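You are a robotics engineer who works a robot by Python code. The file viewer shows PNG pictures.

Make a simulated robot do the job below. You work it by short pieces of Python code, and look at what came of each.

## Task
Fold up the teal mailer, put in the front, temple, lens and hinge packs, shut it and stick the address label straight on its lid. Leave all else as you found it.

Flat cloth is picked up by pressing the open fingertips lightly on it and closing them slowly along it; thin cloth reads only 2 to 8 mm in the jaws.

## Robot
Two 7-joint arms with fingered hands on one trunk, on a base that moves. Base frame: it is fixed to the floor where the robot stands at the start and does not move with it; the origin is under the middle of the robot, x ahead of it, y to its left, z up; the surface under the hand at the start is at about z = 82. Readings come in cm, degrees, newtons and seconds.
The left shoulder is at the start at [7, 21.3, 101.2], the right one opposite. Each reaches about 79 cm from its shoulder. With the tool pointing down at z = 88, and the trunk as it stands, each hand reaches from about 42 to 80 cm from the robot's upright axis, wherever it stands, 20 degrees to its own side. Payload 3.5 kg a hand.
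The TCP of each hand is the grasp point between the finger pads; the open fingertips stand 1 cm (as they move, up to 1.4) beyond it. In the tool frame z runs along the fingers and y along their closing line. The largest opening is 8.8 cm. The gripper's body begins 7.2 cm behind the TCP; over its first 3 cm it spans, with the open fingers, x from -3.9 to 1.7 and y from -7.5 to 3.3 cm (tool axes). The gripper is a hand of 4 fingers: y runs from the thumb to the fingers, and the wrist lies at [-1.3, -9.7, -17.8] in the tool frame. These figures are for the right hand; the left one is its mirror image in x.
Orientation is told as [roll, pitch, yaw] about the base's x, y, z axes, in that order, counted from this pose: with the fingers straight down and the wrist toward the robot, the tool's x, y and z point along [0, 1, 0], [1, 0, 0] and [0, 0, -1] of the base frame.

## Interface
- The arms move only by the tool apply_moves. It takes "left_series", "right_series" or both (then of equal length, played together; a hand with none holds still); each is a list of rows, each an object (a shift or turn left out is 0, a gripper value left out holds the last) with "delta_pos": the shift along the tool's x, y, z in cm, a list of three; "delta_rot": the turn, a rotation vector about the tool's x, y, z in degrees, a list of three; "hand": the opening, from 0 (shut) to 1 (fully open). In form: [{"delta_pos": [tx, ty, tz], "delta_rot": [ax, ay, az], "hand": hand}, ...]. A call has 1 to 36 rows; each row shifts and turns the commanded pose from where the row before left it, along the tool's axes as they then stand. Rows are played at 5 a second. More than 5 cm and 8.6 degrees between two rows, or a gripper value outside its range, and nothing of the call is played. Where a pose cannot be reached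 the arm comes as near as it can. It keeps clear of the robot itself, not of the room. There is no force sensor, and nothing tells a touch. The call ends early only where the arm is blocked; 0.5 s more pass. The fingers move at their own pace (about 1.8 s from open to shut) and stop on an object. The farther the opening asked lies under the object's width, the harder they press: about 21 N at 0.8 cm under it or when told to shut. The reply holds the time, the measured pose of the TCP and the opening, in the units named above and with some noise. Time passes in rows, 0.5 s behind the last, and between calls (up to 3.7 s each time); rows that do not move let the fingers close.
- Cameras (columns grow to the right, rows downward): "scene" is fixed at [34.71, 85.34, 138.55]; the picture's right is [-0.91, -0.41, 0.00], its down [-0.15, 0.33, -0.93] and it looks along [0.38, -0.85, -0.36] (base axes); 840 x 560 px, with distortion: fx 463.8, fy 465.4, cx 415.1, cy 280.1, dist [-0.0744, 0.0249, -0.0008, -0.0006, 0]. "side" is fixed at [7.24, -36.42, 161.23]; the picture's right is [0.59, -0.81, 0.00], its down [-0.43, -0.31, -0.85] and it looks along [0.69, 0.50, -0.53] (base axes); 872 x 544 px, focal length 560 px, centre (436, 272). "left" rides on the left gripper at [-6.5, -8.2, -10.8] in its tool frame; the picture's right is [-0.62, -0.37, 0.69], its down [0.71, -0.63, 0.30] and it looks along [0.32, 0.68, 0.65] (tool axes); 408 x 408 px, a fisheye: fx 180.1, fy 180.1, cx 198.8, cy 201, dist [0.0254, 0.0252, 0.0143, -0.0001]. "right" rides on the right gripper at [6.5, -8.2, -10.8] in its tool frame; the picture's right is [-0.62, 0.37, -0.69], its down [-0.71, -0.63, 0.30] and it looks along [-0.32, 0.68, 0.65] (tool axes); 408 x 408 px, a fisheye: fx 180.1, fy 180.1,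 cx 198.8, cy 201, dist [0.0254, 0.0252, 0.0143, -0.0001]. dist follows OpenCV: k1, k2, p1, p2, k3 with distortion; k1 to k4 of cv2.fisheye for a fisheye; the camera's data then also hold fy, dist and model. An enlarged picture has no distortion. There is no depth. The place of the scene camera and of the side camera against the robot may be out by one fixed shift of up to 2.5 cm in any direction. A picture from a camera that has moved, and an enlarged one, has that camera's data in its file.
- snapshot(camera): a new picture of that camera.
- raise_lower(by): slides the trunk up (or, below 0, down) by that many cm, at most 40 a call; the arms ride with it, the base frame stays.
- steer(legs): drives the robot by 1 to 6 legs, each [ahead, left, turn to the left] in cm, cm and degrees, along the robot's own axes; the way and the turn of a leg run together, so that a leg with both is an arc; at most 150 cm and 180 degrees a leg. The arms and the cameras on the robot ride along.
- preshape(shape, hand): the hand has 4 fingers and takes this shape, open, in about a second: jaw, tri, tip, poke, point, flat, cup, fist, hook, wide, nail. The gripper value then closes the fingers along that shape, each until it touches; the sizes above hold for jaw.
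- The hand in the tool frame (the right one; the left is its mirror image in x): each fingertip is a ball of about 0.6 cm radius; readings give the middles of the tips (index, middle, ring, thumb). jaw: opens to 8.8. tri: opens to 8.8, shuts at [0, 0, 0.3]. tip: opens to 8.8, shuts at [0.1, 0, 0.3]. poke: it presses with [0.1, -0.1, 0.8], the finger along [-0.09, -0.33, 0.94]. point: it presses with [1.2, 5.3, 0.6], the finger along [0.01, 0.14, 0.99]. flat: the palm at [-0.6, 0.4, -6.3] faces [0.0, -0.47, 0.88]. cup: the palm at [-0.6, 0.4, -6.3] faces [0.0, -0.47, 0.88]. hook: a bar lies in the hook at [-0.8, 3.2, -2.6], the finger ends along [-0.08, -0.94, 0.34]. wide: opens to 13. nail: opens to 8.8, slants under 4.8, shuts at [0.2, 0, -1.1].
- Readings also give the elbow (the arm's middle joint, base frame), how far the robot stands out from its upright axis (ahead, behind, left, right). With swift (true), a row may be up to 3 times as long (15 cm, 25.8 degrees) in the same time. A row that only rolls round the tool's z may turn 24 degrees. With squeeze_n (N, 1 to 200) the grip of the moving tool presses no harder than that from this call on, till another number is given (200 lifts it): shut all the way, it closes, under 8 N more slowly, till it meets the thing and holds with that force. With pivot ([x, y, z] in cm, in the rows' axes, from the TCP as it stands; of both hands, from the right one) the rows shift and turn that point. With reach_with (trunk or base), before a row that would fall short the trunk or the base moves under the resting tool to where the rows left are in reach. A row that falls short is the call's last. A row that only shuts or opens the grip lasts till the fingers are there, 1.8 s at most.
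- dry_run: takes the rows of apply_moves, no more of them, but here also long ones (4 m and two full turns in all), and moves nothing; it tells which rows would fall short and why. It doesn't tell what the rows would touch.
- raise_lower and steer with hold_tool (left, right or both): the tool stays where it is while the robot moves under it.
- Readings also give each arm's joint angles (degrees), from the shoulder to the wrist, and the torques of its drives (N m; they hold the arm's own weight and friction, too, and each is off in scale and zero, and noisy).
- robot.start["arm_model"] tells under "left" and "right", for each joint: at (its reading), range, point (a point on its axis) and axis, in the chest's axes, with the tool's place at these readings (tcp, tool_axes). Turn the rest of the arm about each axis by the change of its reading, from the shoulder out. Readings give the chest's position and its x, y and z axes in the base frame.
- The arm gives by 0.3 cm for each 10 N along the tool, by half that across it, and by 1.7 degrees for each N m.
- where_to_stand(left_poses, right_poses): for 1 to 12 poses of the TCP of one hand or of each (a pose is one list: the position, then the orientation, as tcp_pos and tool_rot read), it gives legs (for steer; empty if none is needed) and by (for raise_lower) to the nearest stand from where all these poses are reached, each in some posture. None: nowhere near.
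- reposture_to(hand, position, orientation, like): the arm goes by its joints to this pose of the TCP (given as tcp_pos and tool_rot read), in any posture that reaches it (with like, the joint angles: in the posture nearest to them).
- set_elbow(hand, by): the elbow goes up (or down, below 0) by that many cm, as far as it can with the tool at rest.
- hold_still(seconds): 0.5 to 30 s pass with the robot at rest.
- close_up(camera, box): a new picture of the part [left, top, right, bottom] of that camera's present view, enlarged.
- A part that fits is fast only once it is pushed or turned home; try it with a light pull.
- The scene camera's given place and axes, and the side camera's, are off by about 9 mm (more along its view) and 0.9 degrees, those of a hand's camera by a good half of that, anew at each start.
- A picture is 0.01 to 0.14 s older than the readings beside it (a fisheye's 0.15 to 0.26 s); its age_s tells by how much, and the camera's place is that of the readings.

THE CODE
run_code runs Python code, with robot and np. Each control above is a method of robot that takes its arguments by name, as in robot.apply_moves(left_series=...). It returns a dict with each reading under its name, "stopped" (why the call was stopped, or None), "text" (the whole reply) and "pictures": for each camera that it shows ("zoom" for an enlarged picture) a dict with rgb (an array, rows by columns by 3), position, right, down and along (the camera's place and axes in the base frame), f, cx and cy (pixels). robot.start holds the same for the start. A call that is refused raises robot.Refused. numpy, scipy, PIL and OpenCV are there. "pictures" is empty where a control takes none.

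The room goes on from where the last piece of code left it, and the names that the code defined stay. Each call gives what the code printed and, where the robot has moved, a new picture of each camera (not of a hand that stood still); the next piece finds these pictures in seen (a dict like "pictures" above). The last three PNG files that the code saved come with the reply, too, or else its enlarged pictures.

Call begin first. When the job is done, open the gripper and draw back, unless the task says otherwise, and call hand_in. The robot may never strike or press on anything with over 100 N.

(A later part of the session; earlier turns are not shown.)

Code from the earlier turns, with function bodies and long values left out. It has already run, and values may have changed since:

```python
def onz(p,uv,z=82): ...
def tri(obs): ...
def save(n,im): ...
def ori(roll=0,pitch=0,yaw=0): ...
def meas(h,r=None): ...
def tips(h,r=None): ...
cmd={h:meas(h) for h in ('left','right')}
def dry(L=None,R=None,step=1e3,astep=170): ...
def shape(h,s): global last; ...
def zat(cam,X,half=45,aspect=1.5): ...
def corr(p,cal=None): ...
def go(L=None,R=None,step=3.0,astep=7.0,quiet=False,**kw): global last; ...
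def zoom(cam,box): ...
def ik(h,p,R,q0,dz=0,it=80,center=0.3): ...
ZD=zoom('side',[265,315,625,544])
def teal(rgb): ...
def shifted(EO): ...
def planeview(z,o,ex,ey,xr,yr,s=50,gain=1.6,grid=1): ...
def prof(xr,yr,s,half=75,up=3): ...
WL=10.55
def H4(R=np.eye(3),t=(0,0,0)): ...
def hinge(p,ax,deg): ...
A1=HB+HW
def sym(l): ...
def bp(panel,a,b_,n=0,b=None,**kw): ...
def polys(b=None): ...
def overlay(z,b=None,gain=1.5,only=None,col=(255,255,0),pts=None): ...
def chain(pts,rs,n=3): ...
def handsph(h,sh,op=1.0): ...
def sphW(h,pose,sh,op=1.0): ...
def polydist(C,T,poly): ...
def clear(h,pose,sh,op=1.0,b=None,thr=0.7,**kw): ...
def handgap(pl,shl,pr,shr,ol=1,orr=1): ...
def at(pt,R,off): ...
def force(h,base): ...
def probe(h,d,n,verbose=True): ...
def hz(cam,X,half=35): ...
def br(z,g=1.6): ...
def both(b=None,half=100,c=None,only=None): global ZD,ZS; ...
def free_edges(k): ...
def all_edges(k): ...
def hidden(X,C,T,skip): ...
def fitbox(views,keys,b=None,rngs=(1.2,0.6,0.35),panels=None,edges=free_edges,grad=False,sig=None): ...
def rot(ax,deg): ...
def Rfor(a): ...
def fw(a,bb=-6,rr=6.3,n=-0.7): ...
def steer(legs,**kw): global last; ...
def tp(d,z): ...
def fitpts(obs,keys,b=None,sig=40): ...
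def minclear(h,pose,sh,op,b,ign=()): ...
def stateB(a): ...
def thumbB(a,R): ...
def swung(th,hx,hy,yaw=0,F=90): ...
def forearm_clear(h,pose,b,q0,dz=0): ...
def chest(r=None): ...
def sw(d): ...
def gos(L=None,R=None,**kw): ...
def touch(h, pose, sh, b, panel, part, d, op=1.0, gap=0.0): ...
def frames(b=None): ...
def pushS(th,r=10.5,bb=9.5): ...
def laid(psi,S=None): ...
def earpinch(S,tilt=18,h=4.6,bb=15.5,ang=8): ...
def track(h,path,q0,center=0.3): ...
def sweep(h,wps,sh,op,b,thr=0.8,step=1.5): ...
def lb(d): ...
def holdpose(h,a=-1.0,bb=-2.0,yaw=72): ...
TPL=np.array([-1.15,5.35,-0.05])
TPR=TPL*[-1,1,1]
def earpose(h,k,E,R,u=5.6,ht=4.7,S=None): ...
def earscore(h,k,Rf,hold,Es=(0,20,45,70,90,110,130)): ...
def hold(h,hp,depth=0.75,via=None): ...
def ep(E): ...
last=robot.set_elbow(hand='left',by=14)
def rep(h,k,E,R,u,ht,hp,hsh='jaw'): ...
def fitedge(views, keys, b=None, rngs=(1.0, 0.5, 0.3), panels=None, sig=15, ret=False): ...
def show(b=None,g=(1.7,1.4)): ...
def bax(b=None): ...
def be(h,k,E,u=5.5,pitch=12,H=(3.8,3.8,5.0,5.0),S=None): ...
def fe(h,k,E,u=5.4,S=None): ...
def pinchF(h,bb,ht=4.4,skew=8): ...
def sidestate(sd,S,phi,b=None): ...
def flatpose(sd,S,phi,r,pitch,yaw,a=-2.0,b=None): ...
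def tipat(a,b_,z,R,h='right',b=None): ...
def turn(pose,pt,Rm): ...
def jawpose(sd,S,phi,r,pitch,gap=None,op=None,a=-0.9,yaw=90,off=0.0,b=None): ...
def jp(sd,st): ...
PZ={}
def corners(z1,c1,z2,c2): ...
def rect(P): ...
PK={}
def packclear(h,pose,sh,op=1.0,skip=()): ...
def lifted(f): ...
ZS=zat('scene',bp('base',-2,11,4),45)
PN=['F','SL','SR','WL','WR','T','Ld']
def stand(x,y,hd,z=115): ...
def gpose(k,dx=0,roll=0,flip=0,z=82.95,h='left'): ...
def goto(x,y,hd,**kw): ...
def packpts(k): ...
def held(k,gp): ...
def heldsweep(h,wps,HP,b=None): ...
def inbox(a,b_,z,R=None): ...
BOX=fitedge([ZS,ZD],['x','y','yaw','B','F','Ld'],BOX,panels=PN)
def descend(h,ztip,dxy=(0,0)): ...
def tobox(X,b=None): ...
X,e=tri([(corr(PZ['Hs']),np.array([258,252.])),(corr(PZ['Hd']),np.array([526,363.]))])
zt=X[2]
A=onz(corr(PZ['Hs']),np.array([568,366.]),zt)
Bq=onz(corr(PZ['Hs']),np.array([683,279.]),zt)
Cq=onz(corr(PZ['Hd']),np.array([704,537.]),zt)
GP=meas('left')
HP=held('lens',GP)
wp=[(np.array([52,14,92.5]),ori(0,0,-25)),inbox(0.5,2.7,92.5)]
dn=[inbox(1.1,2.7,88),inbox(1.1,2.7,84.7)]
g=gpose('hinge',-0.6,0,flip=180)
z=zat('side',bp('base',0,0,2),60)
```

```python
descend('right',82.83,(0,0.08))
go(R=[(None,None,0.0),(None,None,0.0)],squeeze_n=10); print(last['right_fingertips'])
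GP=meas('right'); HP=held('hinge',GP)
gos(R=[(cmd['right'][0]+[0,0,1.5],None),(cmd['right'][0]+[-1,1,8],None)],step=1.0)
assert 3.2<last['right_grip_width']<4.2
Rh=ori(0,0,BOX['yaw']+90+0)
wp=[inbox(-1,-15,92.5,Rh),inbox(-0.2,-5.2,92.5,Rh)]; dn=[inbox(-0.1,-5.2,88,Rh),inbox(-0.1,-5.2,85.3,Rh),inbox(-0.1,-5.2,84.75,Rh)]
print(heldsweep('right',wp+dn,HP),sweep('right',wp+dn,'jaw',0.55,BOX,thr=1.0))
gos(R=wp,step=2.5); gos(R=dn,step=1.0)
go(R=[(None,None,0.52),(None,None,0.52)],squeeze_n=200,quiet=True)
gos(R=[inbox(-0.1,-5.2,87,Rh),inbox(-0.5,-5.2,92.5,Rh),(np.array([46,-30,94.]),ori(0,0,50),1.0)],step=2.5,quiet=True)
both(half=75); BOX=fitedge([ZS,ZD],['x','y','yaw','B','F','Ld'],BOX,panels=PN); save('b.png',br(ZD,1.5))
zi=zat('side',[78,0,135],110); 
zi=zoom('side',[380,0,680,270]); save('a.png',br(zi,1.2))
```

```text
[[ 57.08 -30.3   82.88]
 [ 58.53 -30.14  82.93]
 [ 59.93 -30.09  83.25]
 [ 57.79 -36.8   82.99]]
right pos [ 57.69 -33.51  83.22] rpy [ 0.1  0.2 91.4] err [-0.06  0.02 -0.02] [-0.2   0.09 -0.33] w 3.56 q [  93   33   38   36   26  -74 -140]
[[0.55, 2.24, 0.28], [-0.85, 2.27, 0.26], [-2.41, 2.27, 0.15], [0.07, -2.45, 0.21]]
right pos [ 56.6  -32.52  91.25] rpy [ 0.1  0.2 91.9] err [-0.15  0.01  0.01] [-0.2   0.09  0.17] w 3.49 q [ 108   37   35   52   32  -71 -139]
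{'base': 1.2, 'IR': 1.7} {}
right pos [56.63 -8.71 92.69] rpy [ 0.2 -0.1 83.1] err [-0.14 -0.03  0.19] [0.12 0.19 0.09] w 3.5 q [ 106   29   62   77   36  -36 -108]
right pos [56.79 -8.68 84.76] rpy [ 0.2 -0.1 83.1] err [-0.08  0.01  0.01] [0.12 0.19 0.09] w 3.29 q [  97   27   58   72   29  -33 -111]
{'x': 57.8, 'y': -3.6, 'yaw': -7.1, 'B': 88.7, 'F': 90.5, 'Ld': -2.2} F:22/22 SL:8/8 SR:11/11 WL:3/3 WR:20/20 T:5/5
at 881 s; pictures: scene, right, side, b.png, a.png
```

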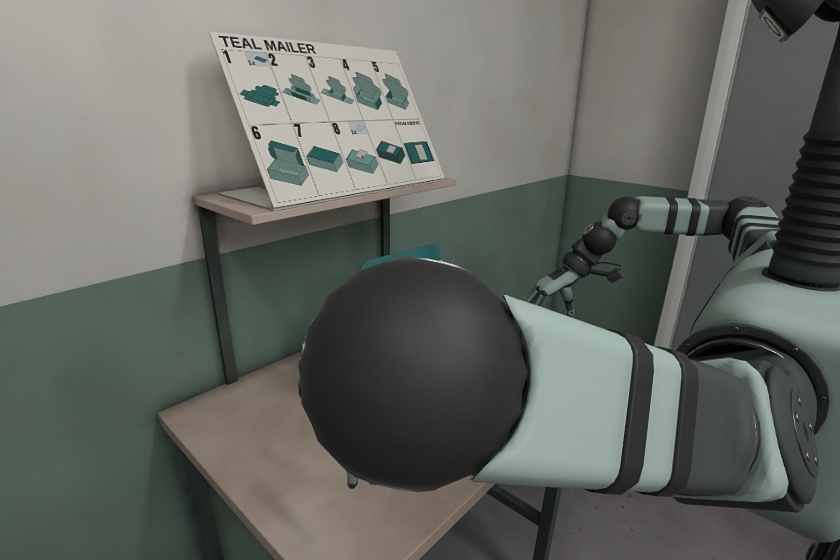

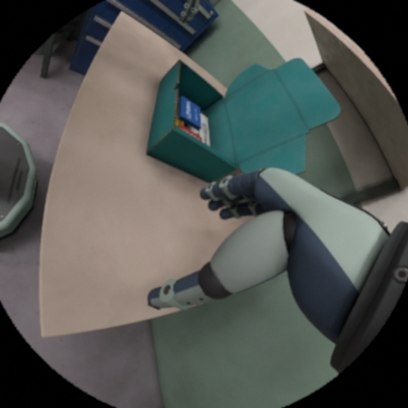

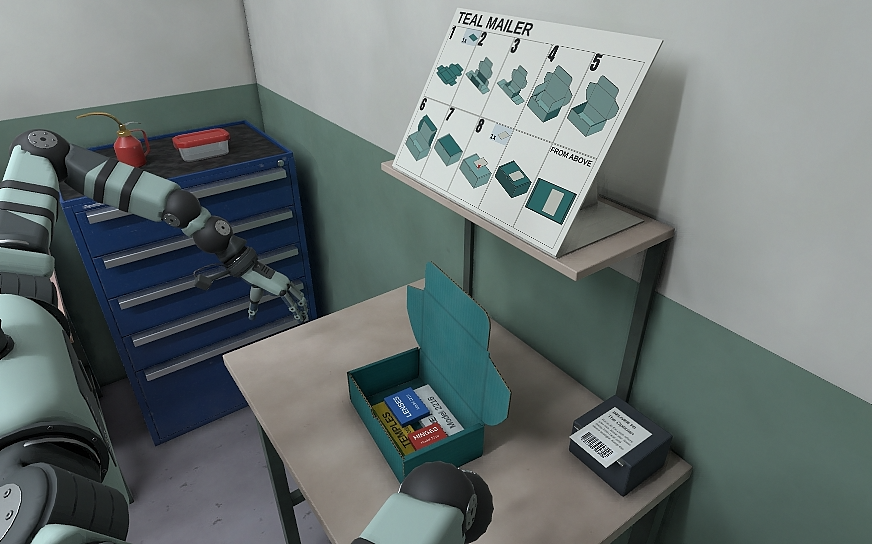

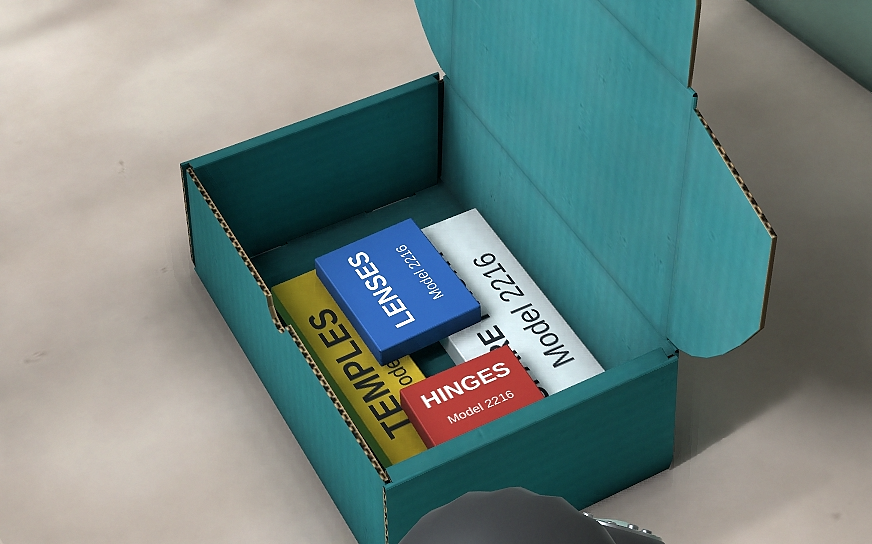

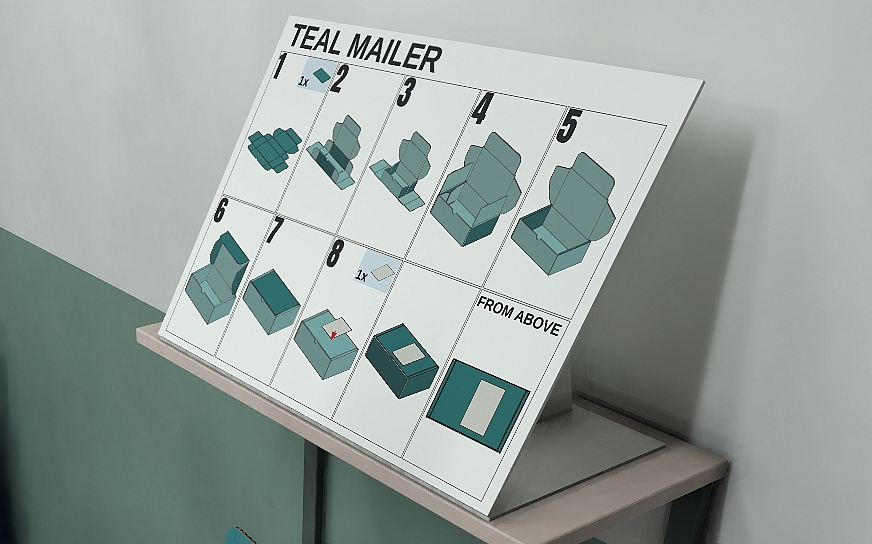

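```python
goto(6,0,0,hold_tool='both')
def toppose(h,a=-3.5,pitch=-12,h0=8.1):
    sg=1 if h=='left' else -1
    R=ori(0,pitch,BOX['yaw']-sg*90)
    return at(bp('base',a,sg*11.55,h0),R,(sg*0.9,5.0,0.28))
def wingpose(h,E,Ld=None,u=4.7,d=5.4,yaw=65,pitch=-45,B=None,off=0.0):
    sg=1 if h=='left' else -1; k='WL' if h=='left' else 'WR'; S=dict(BOX); S[k]=E
    if Ld is not None: S['Ld']=Ld
    if B is not None: S['B']=B
    R=ori(0,pitch,BOX['yaw']-sg*yaw)
    return at(bp(k,A1+d,sg*(WL+u),-0.72-off,b=S),R,TPL if h=='left' else TPR),S
tp=toppose('right'); print(tp[0],clear('right',tp,'jaw',thr=1.0),dry(R=[(tp[0]+[0,0,3],tp[1]),tp])[:60])
q=np.array(last['left_joint angles'])
for E,Ld,B,d,yw,off in [(0,-2,88.7,5.4,68,1.5),(10,2,91,5.4,68,0.3),(25,6,92,5.4,68,0),(45,6,92,5.6,68,0),(70,3,91,6.3,66,0),(90,0,90,7,62,0),(105,-4,88,7,58,0),(120,-8,87,7,55,0)]:
    ps,S=wingpose('left',E,Ld,4.7,d,yw,B=B,off=off); q,e,m,P=ik('left',ps[0],ps[1],q)
    print(E,ps[0],np.round(q),round(e,1),round(m),clear('left',ps,'point',b=S,thr=1.2))
```

```text
None [16.08, 30.69, -17.8] [  5.98   0.22 115.06]
left pos [46.27 27.24 94.15] rpy [  0.   -0.1 -39.7] err [0.15 0.05 0.04] [ 0.01 -0.01 -0.03] w 8.08 q [165  65   3 130  27  -4 -79]
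right pos [ 46.06 -29.7   94.01] rpy [ 0.1  0.  50.1] err [ 0.03 -0.06  0.01] [-0.06  0.18 -0.06] w 8.03 q [ 124   88   61  122   57  -12 -100]

[ 51.39 -19.41  89.62] {'index-EFR': 0.6, 'mid-EFR': 0.7, 'ring f-EFR': 0.9, 'index-SR': 0.1, 'mid-SR': 0.1, 'ring f-SR': 0.1, 'index-UR': 0.1, 'mid-UR': 0.1, 'ring f-UR': 0.1, 'index-IR': 0.3, 'mid-IR': 0.3, 'ring f-IR': 0.3} every row is in reach
right fingertips at the last pose, as 
0 [69.87 14.22 91.01] [ 71.  27.  78.  31. -24. -68. -88.] 0.0 29 {'index-WL': 0.7, 'thumb-WL': 1.2}
10 [67.   14.68 91.15] [ 75.  35.  66.  47. -36. -58. -81.] 0.0 45 {'index-WL': 0.1, 'thumb-WL': 1.2}
25 [64.88 14.7  90.91] [ 79.  39.  59.  57. -40. -52. -80.] 0.0 44 {'index-WL': -0.0}
45 [63.3  14.16 90.9 ] [ 82.  42.  54.  64. -40. -48. -82.] 0.0 44 {'index-WL': -0.0}
70 [62.08 12.74 91.74] [ 87.  44.  49.  74. -39. -40. -85.] 0.0 45 {'index-WL': -0.0}
90 [61.63 11.18 92.75] [ 92.  45.  45.  83. -38. -30. -87.] 0.0 46 {'index-WL': -0.0}
105 [62.19  9.8  93.2 ] [ 94.  44.  44.  87. -37. -22. -88.] 0.0 47 {'index-WL': -0.0}
120 [62.91  8.43 93.46] [ 95.  42.  43.  88. -37. -16. -87.] 0.0 47 {'index-WL': -0.0}
at 888 s; pictures: scene, side
```

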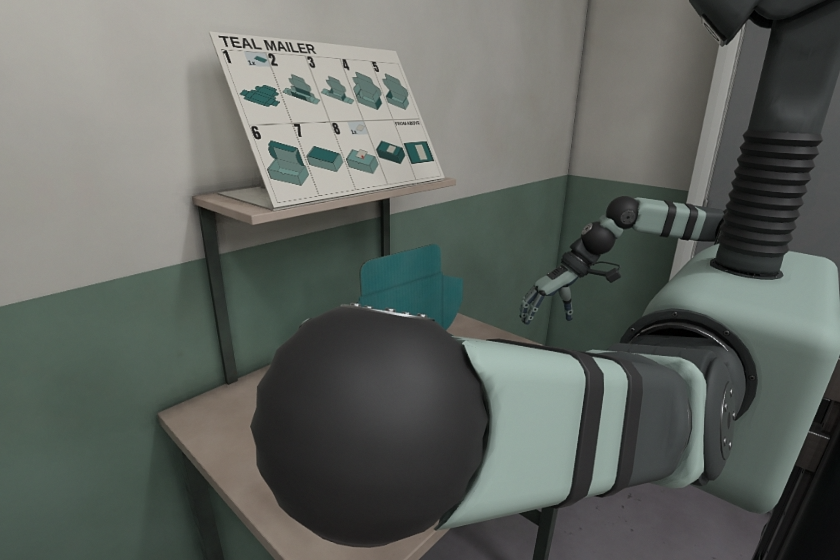

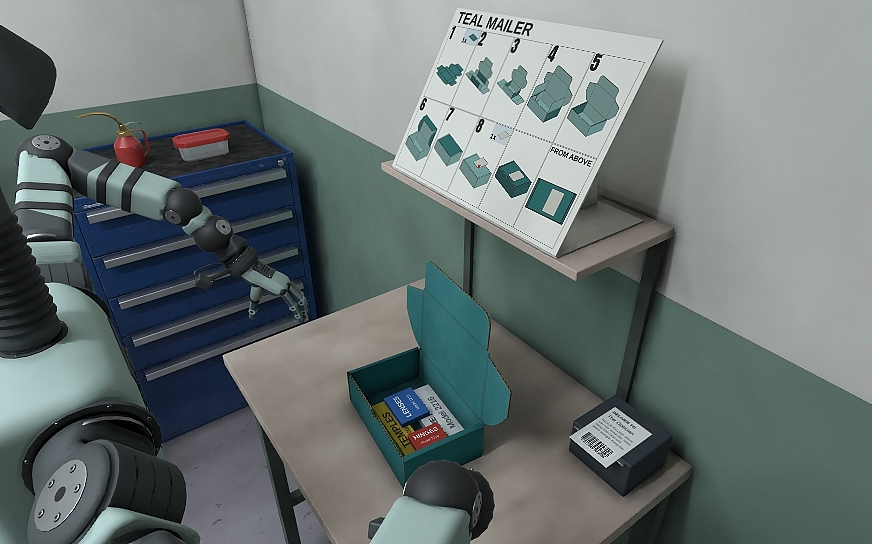

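```python
ea,eb=bax()
shape('left','point')
gos(R=[(tp[0]+[0,0,4],tp[1]),(tp[0]+[0,0,0.7],tp[1])],quiet=True); print([tobox(t) for t in tips('right')])
p0=wingpose('left',0,-2,4.7,5.4,68,off=1.5)[0]
wp=[(p0[0]+6*eb-9*ea,p0[1]),(p0[0]+5*eb,p0[1]),p0]
print(sweep('left',wp,'point',1,BOX,thr=1.0))
gos(L=wp,step=2.5,astep=6)
both(half=85,c=bp('base',3,0,8))
BOX=fitedge([ZS,ZD],['x','y','yaw','B','F','Ld'],BOX,panels=PN); show()
```

```text
left point [[-1.23, 5.67, -0.17], [0.82, -0.68, -4.34], [2.12, -0.9, -4.92], [-1.57, 2.7, -2.3]] None
[array([ -4.96, -11.58,   8.92]), array([ -3.6 , -11.47,   8.69]), array([ -2.15, -11.6 ,   9.13]), array([ -4.48, -21.34,   6.93])]
{'index-WL': 0.6}
NOT MOVED: left hand would fall short: row 2 (row 2: the arm is stretched; short by 0.7 cm and 0.0 degrees; another posture of the arm reaches the last pose; with reach_with the robot looks for a place from which the rows are in reach)
left 
Traceback (most recent call last):
  File "code160", line 8, in <module>
    gos(L=wp,step=2.5,astep=6)
    ~~~^^^^^^^^^^^^^^^^^^^^^^^
  File "code58", line 5, in gos
    print('NOT MOVED:',t.split('fingertips')[0][:500]); raise Stop()
                                                        ^^^^^^^^^^^^
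Stop
at 894 s; pictures: scene, right, left, side
```

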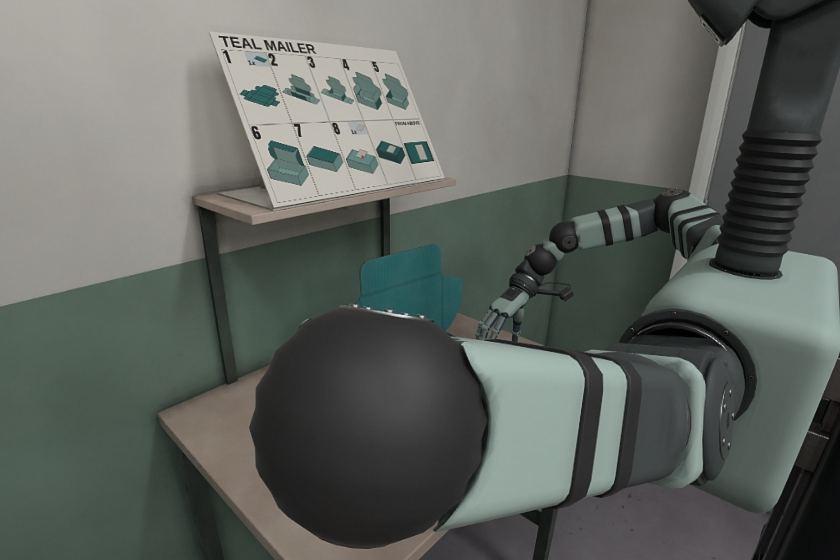

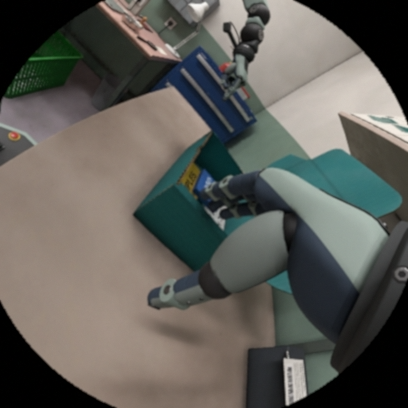

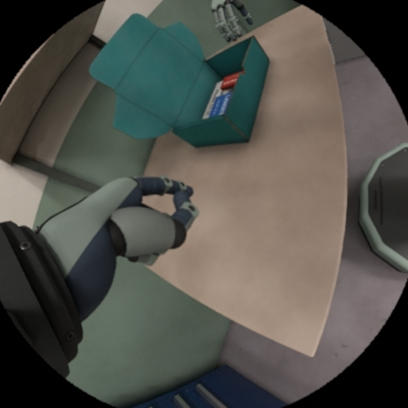

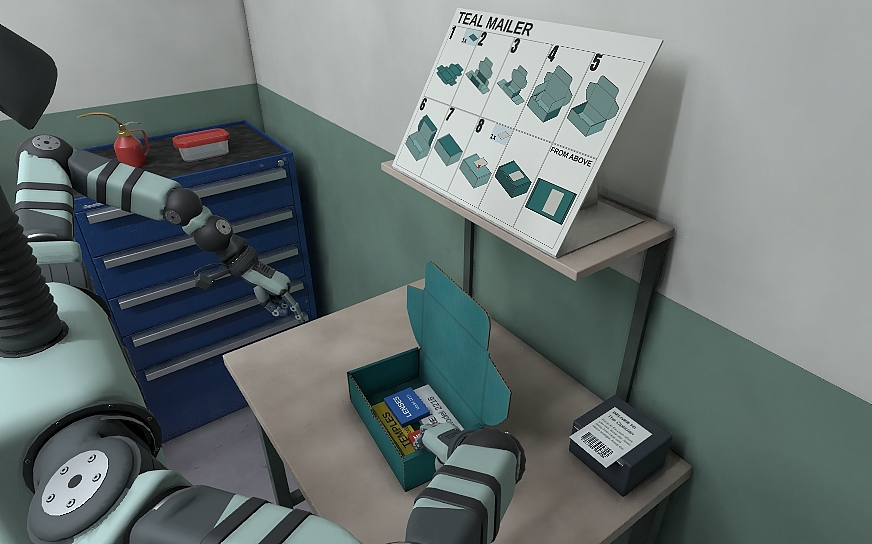

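```python
wp=[(p0[0]+5*eb-9*ea,p0[1]),(p0[0]+3.6*eb-1.2*ea,p0[1]),p0]
print(sweep('left',wp,'point',1,BOX,thr=1.0))
gos(L=wp,step=2.5,astep=6)
base=np.array(last['right_joint torques'])
go(R=[(cmd['right'][0]-[0,0,1.5],None)],step=0.4); print(force('right',base),[tobox(t) for t in tips('right')])
both(half=85,c=bp('base',3,0,8))
BOX=fitedge([ZS,ZD],['x','y','yaw','B','F','Ld'],BOX,panels=PN); show()
```

```text
{'index-WL': 0.6}
left pos [70.   14.14 91.03] rpy [ -0.3 -44.9 -74.7] err [ 0.13 -0.07  0.02] [0.04 0.23 0.21] w 0.04 q [ 71  26  75  29 -33 -68 -80]
right pos [ 51.43 -19.41  89.19] rpy [ -0.3 -12.6  83.1] err [0.05 0.   0.37] [ 0.56 -0.36  0.16] w 8.02 q [ 106   63   55  103   27  -34 -120]
[-2.19 -0.43  7.04] [array([ -4.82, -11.59,   7.8 ]), array([ -3.39, -11.37,   7.82]), array([ -2.01, -11.61,   8.02]), array([ -4.33, -21.33,   5.71])]
{'x': 57.8, 'y': -3.5, 'yaw': -6.9, 'B': 88.7, 'F': 90.4, 'Ld': -2.0} F:33/33 SL:13/13 SR:9/9 WL:25/26 WR:25/25 T:13/13
at 903 s; pictures: scene, right, left, side, a.png, b.png
```

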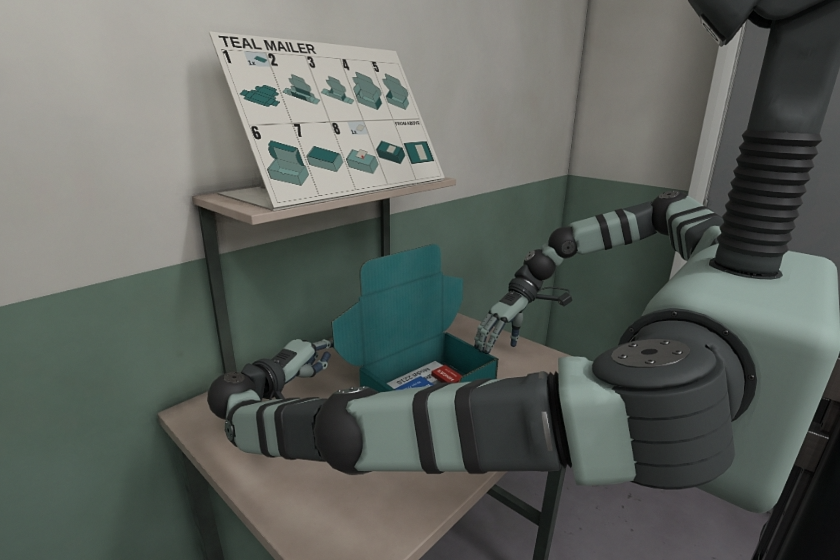

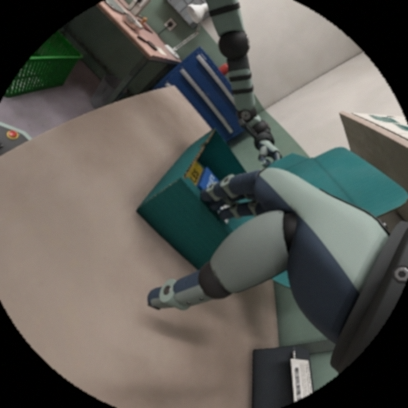

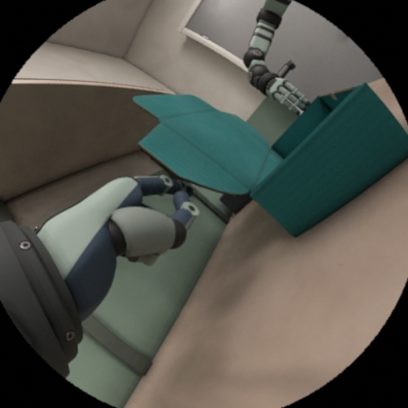

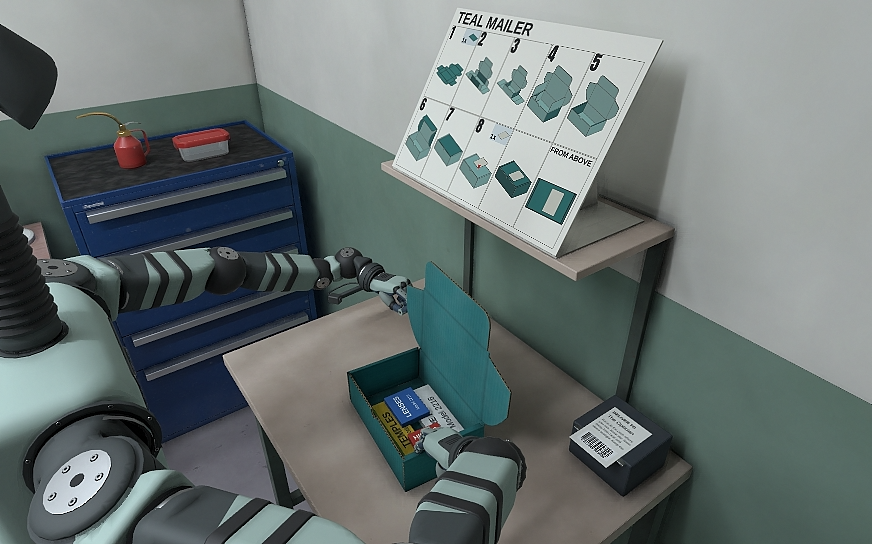

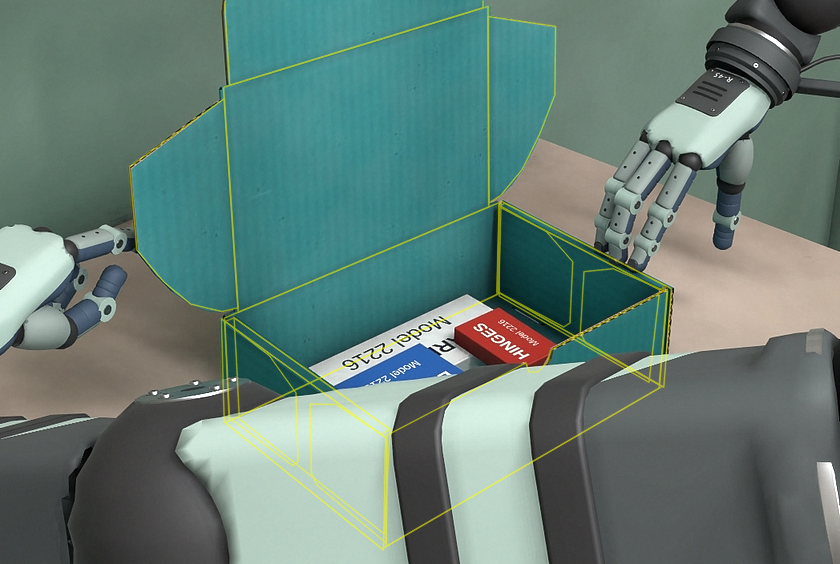

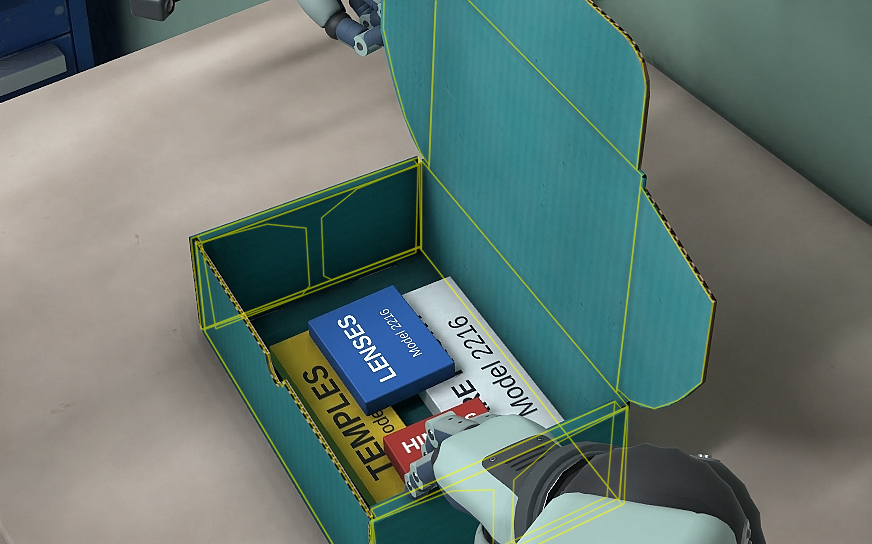

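```python
go(R=[(cmd['right'][0]-[0,0,0.3],None)],step=0.4,quiet=True); print(force('right',base))
B0=dict(BOX)
P=[(3,0,90,5.4,68,0.4),(10,2,91,5.4,68,0.3),(18,4,92,5.4,68,0.1),(26,6,92,5.4,68,0),(36,6,92,5.5,68,0),(45,6,92,5.6,68,0)]
gos(L=[wingpose('left',E,Ld,4.7,d,yw,B=B,off=off)[0] for E,Ld,B,d,yw,off in P],step=0.5)
both(half=85,c=bp('base',3,2,10))
b=fitedge([ZS,ZD],['x','y','yaw','B','Ld','WL'],dict(BOX,B=91.5,Ld=6,WL=45),rngs=(2,1,0.5,0.3),panels=PN); show(b)
print('tip in wing frame',np.linalg.inv(frames(b)['WL'])@np.r_[tips('left')[0],1]-[A1,WL,0,0])
```

```text
[-1.39  1.63 11.84]
left pos [63.11 14.34 90.9 ] rpy [ -0.4 -45.  -74.6] err [-0.17  0.13 -0.  ] [-0.07  0.27  0.06] w 0.04 q [ 83  42  52  64 -43 -47 -80]
{'x': 56.5, 'y': -3.1, 'yaw': -0.0, 'B': 91.7, 'Ld': 5.3, 'WL': 13.8} F:28/28 SL:10/10 SR:9/10 WL:29/29 WR:25/25 T:26/26
tip in wing frame [ 5.21  2.84 -0.59  1.  ]
at 910 s; pictures: scene, left, side, a.png, b.png
```

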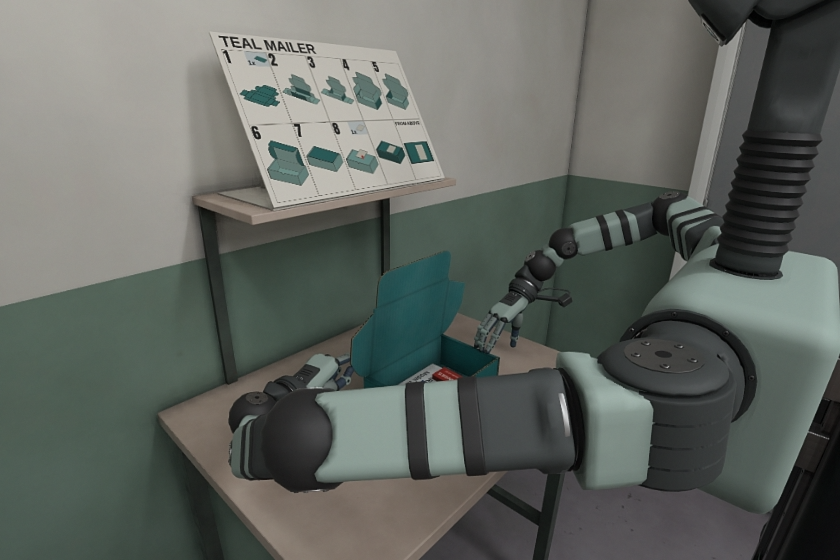

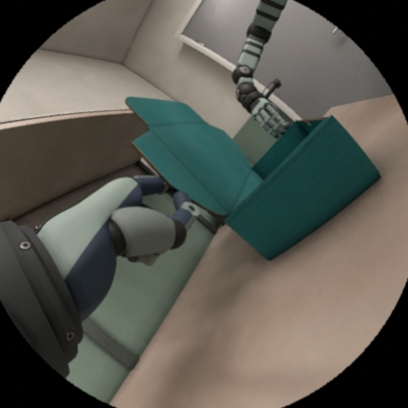

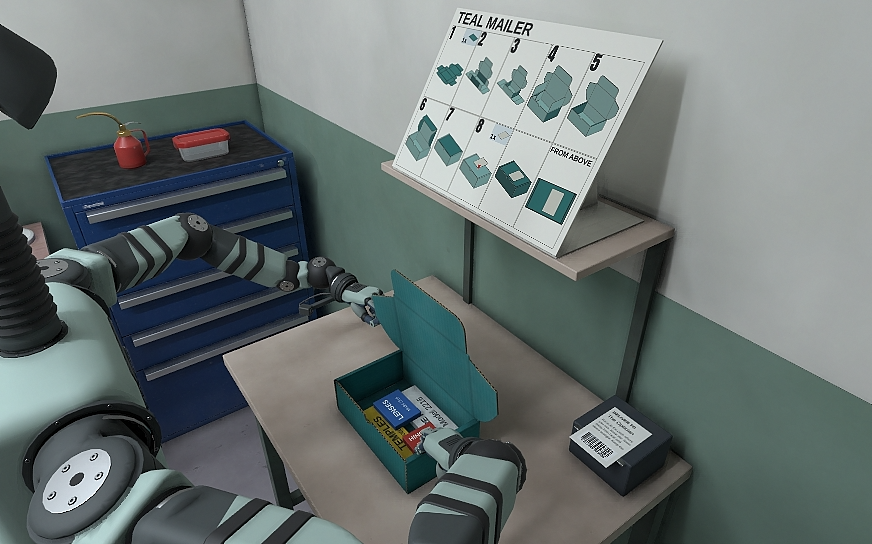

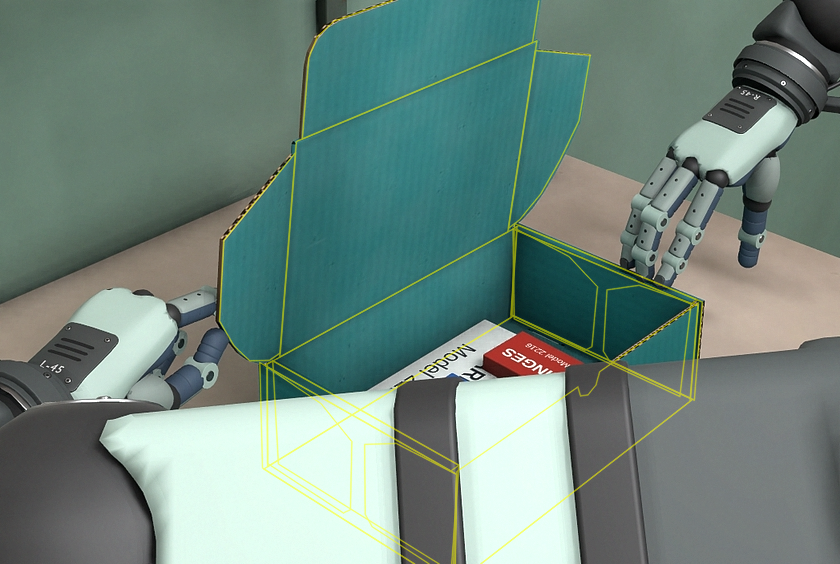

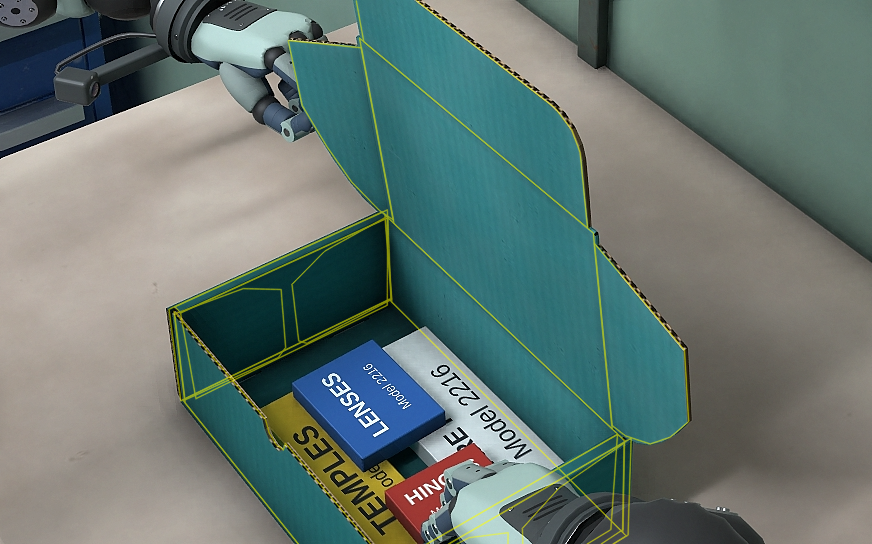

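```python
BOX=dict(b,B=89,Ld=0,WL=0); ea,eb=bax()
p0=wingpose('left',0,-2,4.9,5.4,68,B=88.5,off=1.2)[0]
gos(L=[p0],step=1.0,quiet=True)
def packhold(h,a=0.0,yaw=76):
    sg=1 if h=='right' else -1
    p=bp('base',a,-1.2); p[2]=84.75+0.62+0.28
    return p,ori(0,0,BOX['yaw']+sg*yaw)
hp=packhold('right')
wp=[(cmd['right'][0]+[0,0,3.5],None),(hp[0]+[0,0,7.5],hp[1],0.72),(hp[0]+[0,0,0.8],hp[1])]
print(sweep('right',wp[1:],'jaw',0.72,BOX,thr=1.0))
gos(R=wp,step=2.0,quiet=True); print([tobox(t) for t in tips('right')])
base=np.array(last['right_joint torques'])
go(R=[(hp[0]-[0,0,0.75],hp[1])],step=0.4); print(force('right',base),[tobox(t) for t in tips('right')])
both(half=85,c=bp('base',3,2,8))
BOX=fitedge([ZS,ZD],['x','y','yaw','B','F','Ld','WL'],BOX,panels=PN); show()
```

```text
{'index-EFR': -0.4, 'mid-EFR': -0.4, 'ring f-EFR': 0.1, 'index-SR': -0.3, 'mid-SR': -0.5, 'ring f-SR': -0.7, 'index-UR': -0.5, 'mid-UR': -0.5, 'ring f-UR': -0.5, 'index-IR': -0.5, 'mid-IR': -0.3, 'ring f-IR': -0.1, 'thumb-EFR': 0.8, 'thumb-SR': 0.3, 'thumb-UR': 0.3, 'thumb-IR': 0.4}
[array([0.39, 2.02, 3.78]), array([1.78, 1.85, 3.71]), array([3.2 , 1.74, 4.1 ]), array([-0.61, -3.82,  3.8 ])]
right pos [56.76 -4.13 85.68] rpy [-0.1 -0.6 75.8] err [0.27 0.14 0.78] [ 0.56 -0.24 -0.15] w 6.57 q [ 99  30  61  93  28 -14 -97]
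[-2.18 -0.72 12.32] [array([0.67, 2.67, 2.99]), array([2.01, 2.22, 3.14]), array([3.39, 2.06, 3.4 ]), array([-0.71, -4.85,  3.04])]
{'x': 56.4, 'y': -3.5, 'yaw': 0.7, 'B': 92.1, 'F': 90.5, 'Ld': 0.7, 'WL': 2.3} F:20/20 SL:12/12 SR:14/14 WL:27/27 T:17/17 WR:19/19
at 918 s; pictures: scene, right, left, side, a.png, b.png
```

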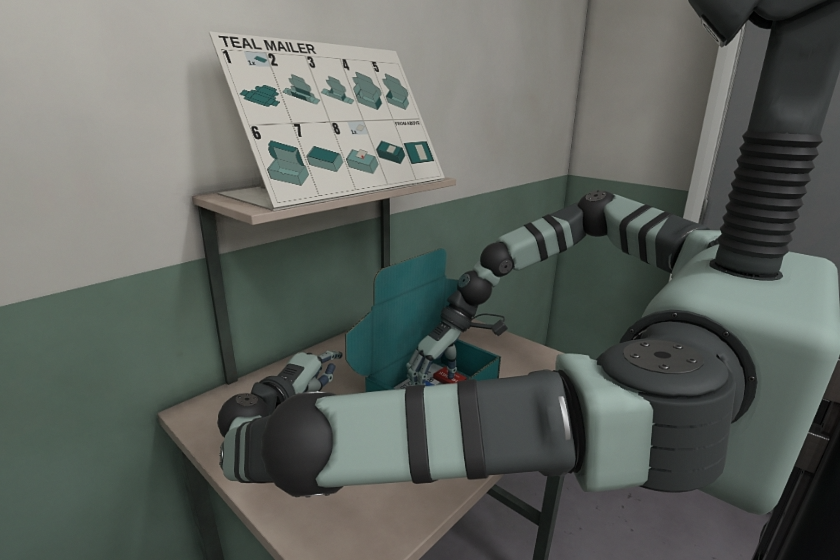

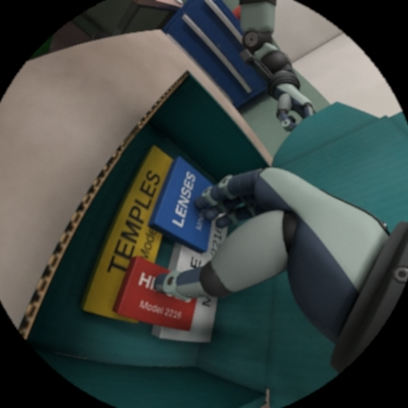

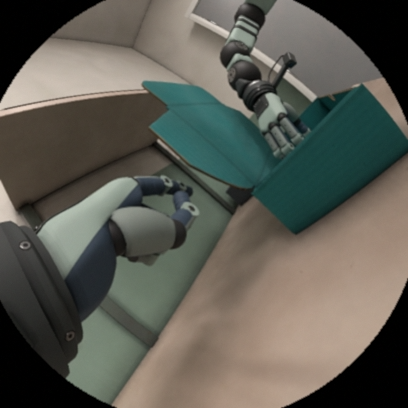

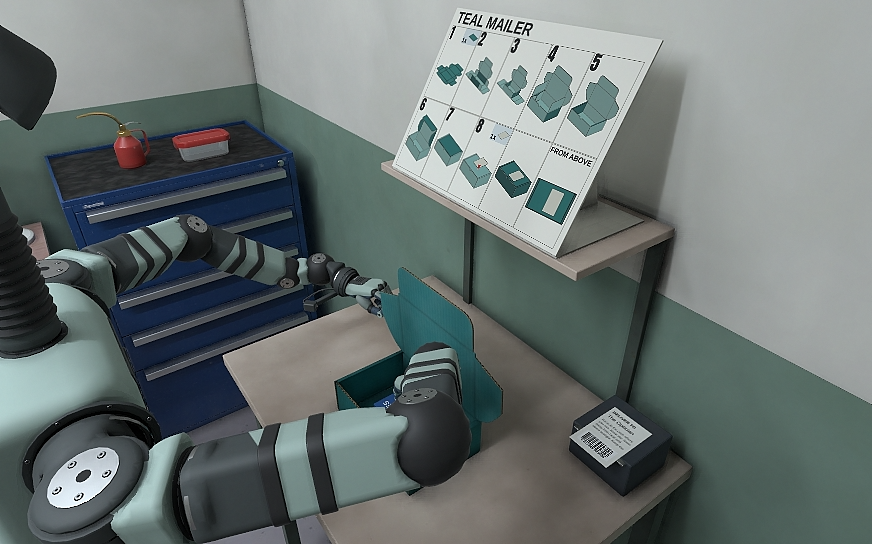

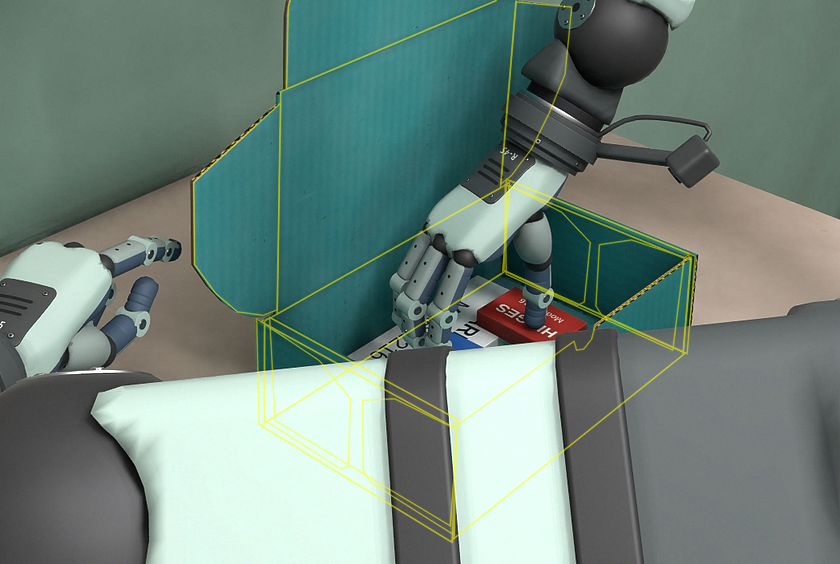

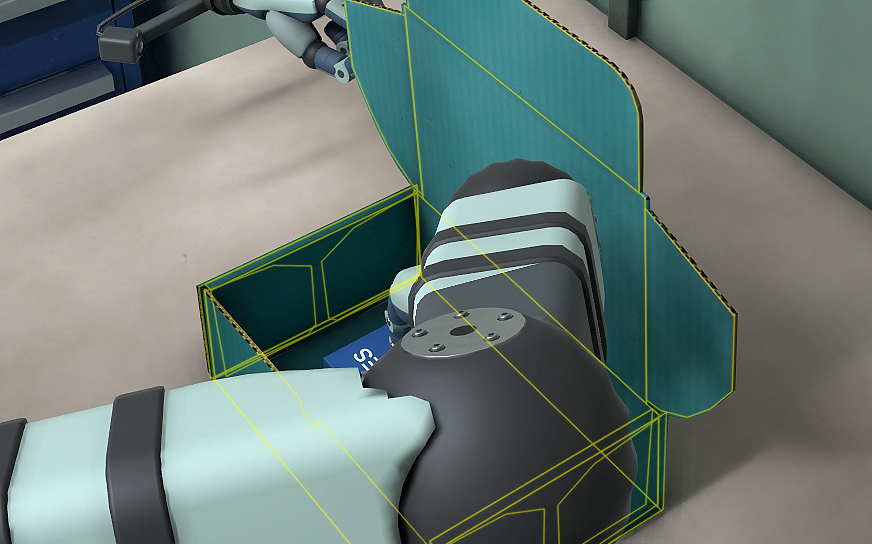

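```python
go(R=[(cmd['right'][0]-[0,0,0.2],None)],step=0.4,quiet=True); print(force('right',base))
P=[(3,1,92,5.6,68,0.4),(10,4,92,5.6,68,0.3),(18,6,92,5.6,68,0.1),(26,7,92,5.6,68,0),(36,7,92,5.7,68,0),(45,7,92,5.8,68,0)]
gos(L=[wingpose('left',E,Ld,5.0,d,yw,B=B,off=off)[0] for E,Ld,B,d,yw,off in P],step=0.5)
both(half=85,c=bp('base',3,2,10))
b=fitedge([ZS,ZD],['x','y','yaw','B','Ld','WL'],dict(BOX,B=92,Ld=7,WL=42),rngs=(2,1,0.5,0.3),panels=PN); show(b)
def tipin(h,k,b): v=(np.linalg.inv(frames(b)[k])@np.r_[tips(h)[0],1])[:3]; return np.array([v[0]-A1,abs(v[1])-WL,v[2]])
print('tip d,u,n',tipin('left','WL',b))
```

```text
[-3.84 -4.11 18.09]
left pos [59.08 15.25 91.07] rpy [ -0.5 -45.1 -66.7] err [-0.04  0.18  0.07] [-0.23  0.29  0.26] w 8.05 q [ 93  51  40  88 -41 -31 -90]
{'x': 56.4, 'y': -3.5, 'yaw': 0.7, 'B': 91.9, 'Ld': 8.8, 'WL': 41.9} F:16/16 SR:12/12 WL:20/22 T:28/28 SL:8/8 WR:19/19
tip d,u,n [ 5.87  5.15 -0.81]
at 923 s; pictures: scene, right, left, side, a.png, b.png
```

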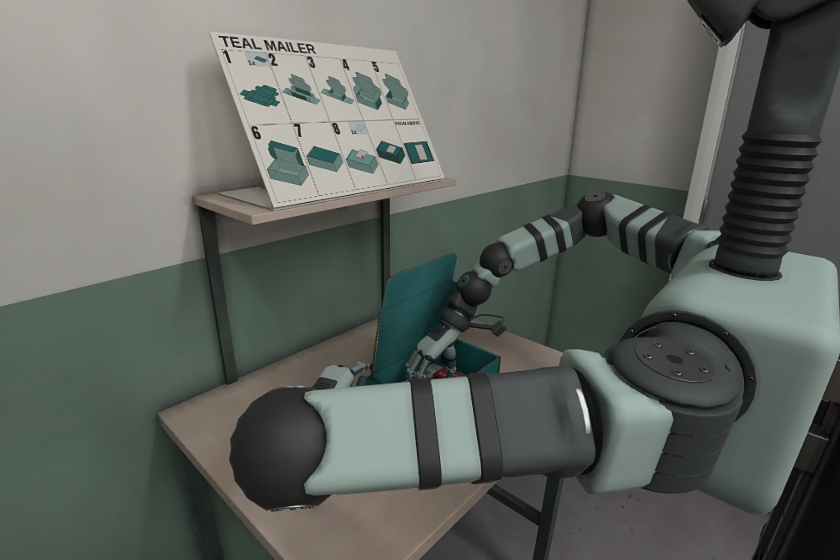

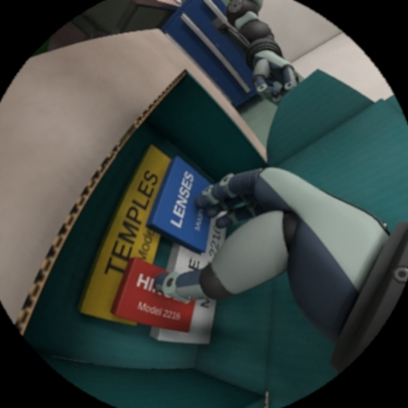

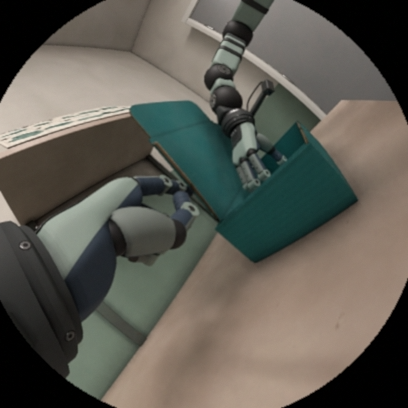

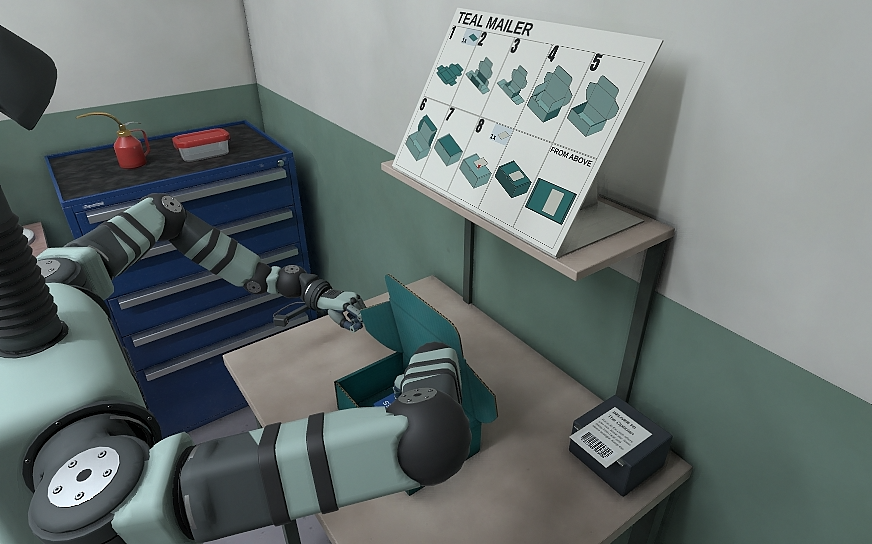

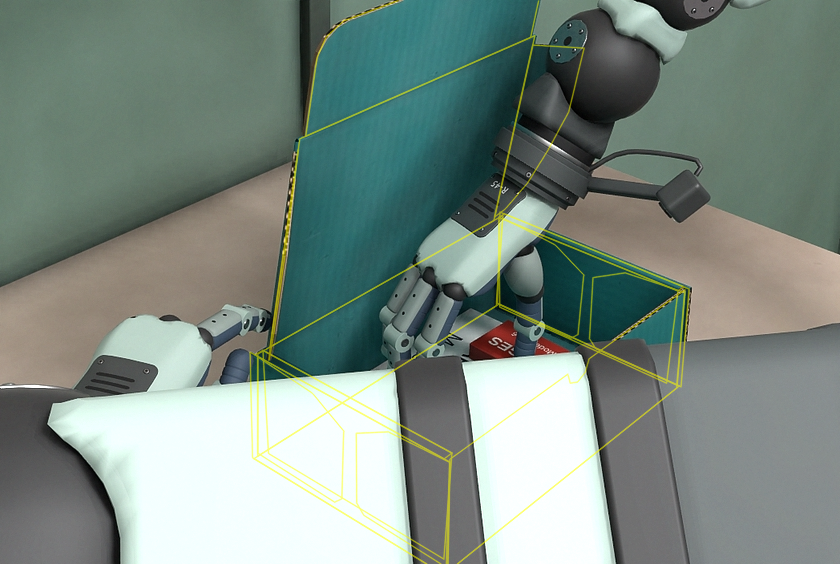

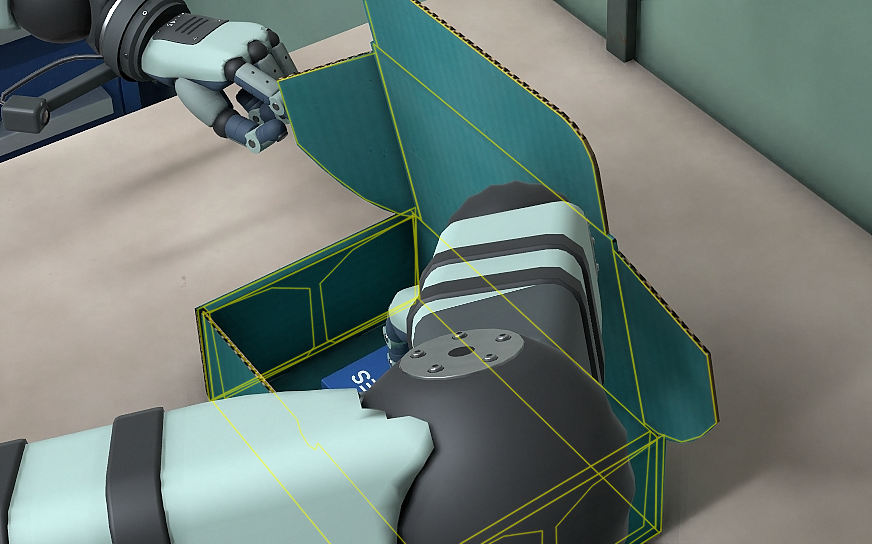

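```python
P=[(55,7,92,6.0,67),(65,6,92,6.2,66),(75,5,92,6.4,65),(85,4,91.5,6.6,63),(95,2,91,6.8,61),(104,1,90.5,6.9,59),(112,0,90,7,57)]
gos(L=[wingpose('left',E,Ld,5.0,d,yw,B=B)[0] for E,Ld,B,d,yw in P],step=0.6)
both(half=85,c=bp('base',3,2,10))
b=fitedge([ZS,ZD],['x','y','yaw','B','Ld','WL'],dict(BOX,B=90,Ld=0,WL=110),rngs=(2,1,0.5,0.3),panels=PN); show(b)
print('tip d,u,n',tipin('left','WL',b))
```

```text
left pos [57.56  9.77 92.81] rpy [  0.  -45.1 -56.1] err [-0.13  0.1   0.06] [-0.08 -0.06  0.21] w 0.0 q [ 98  52  40 108 -35  -5 -98]
{'x': 56.4, 'y': -3.5, 'yaw': 0.6, 'B': 90.5, 'Ld': -2.4, 'WL': 112.2} F:16/16 SR:12/12 WL:28/28 T:21/21 SL:8/8 WR:19/19
tip d,u,n [ 6.8   5.22 -0.93]
at 926 s; pictures: scene, left, side, a.png, b.png
```

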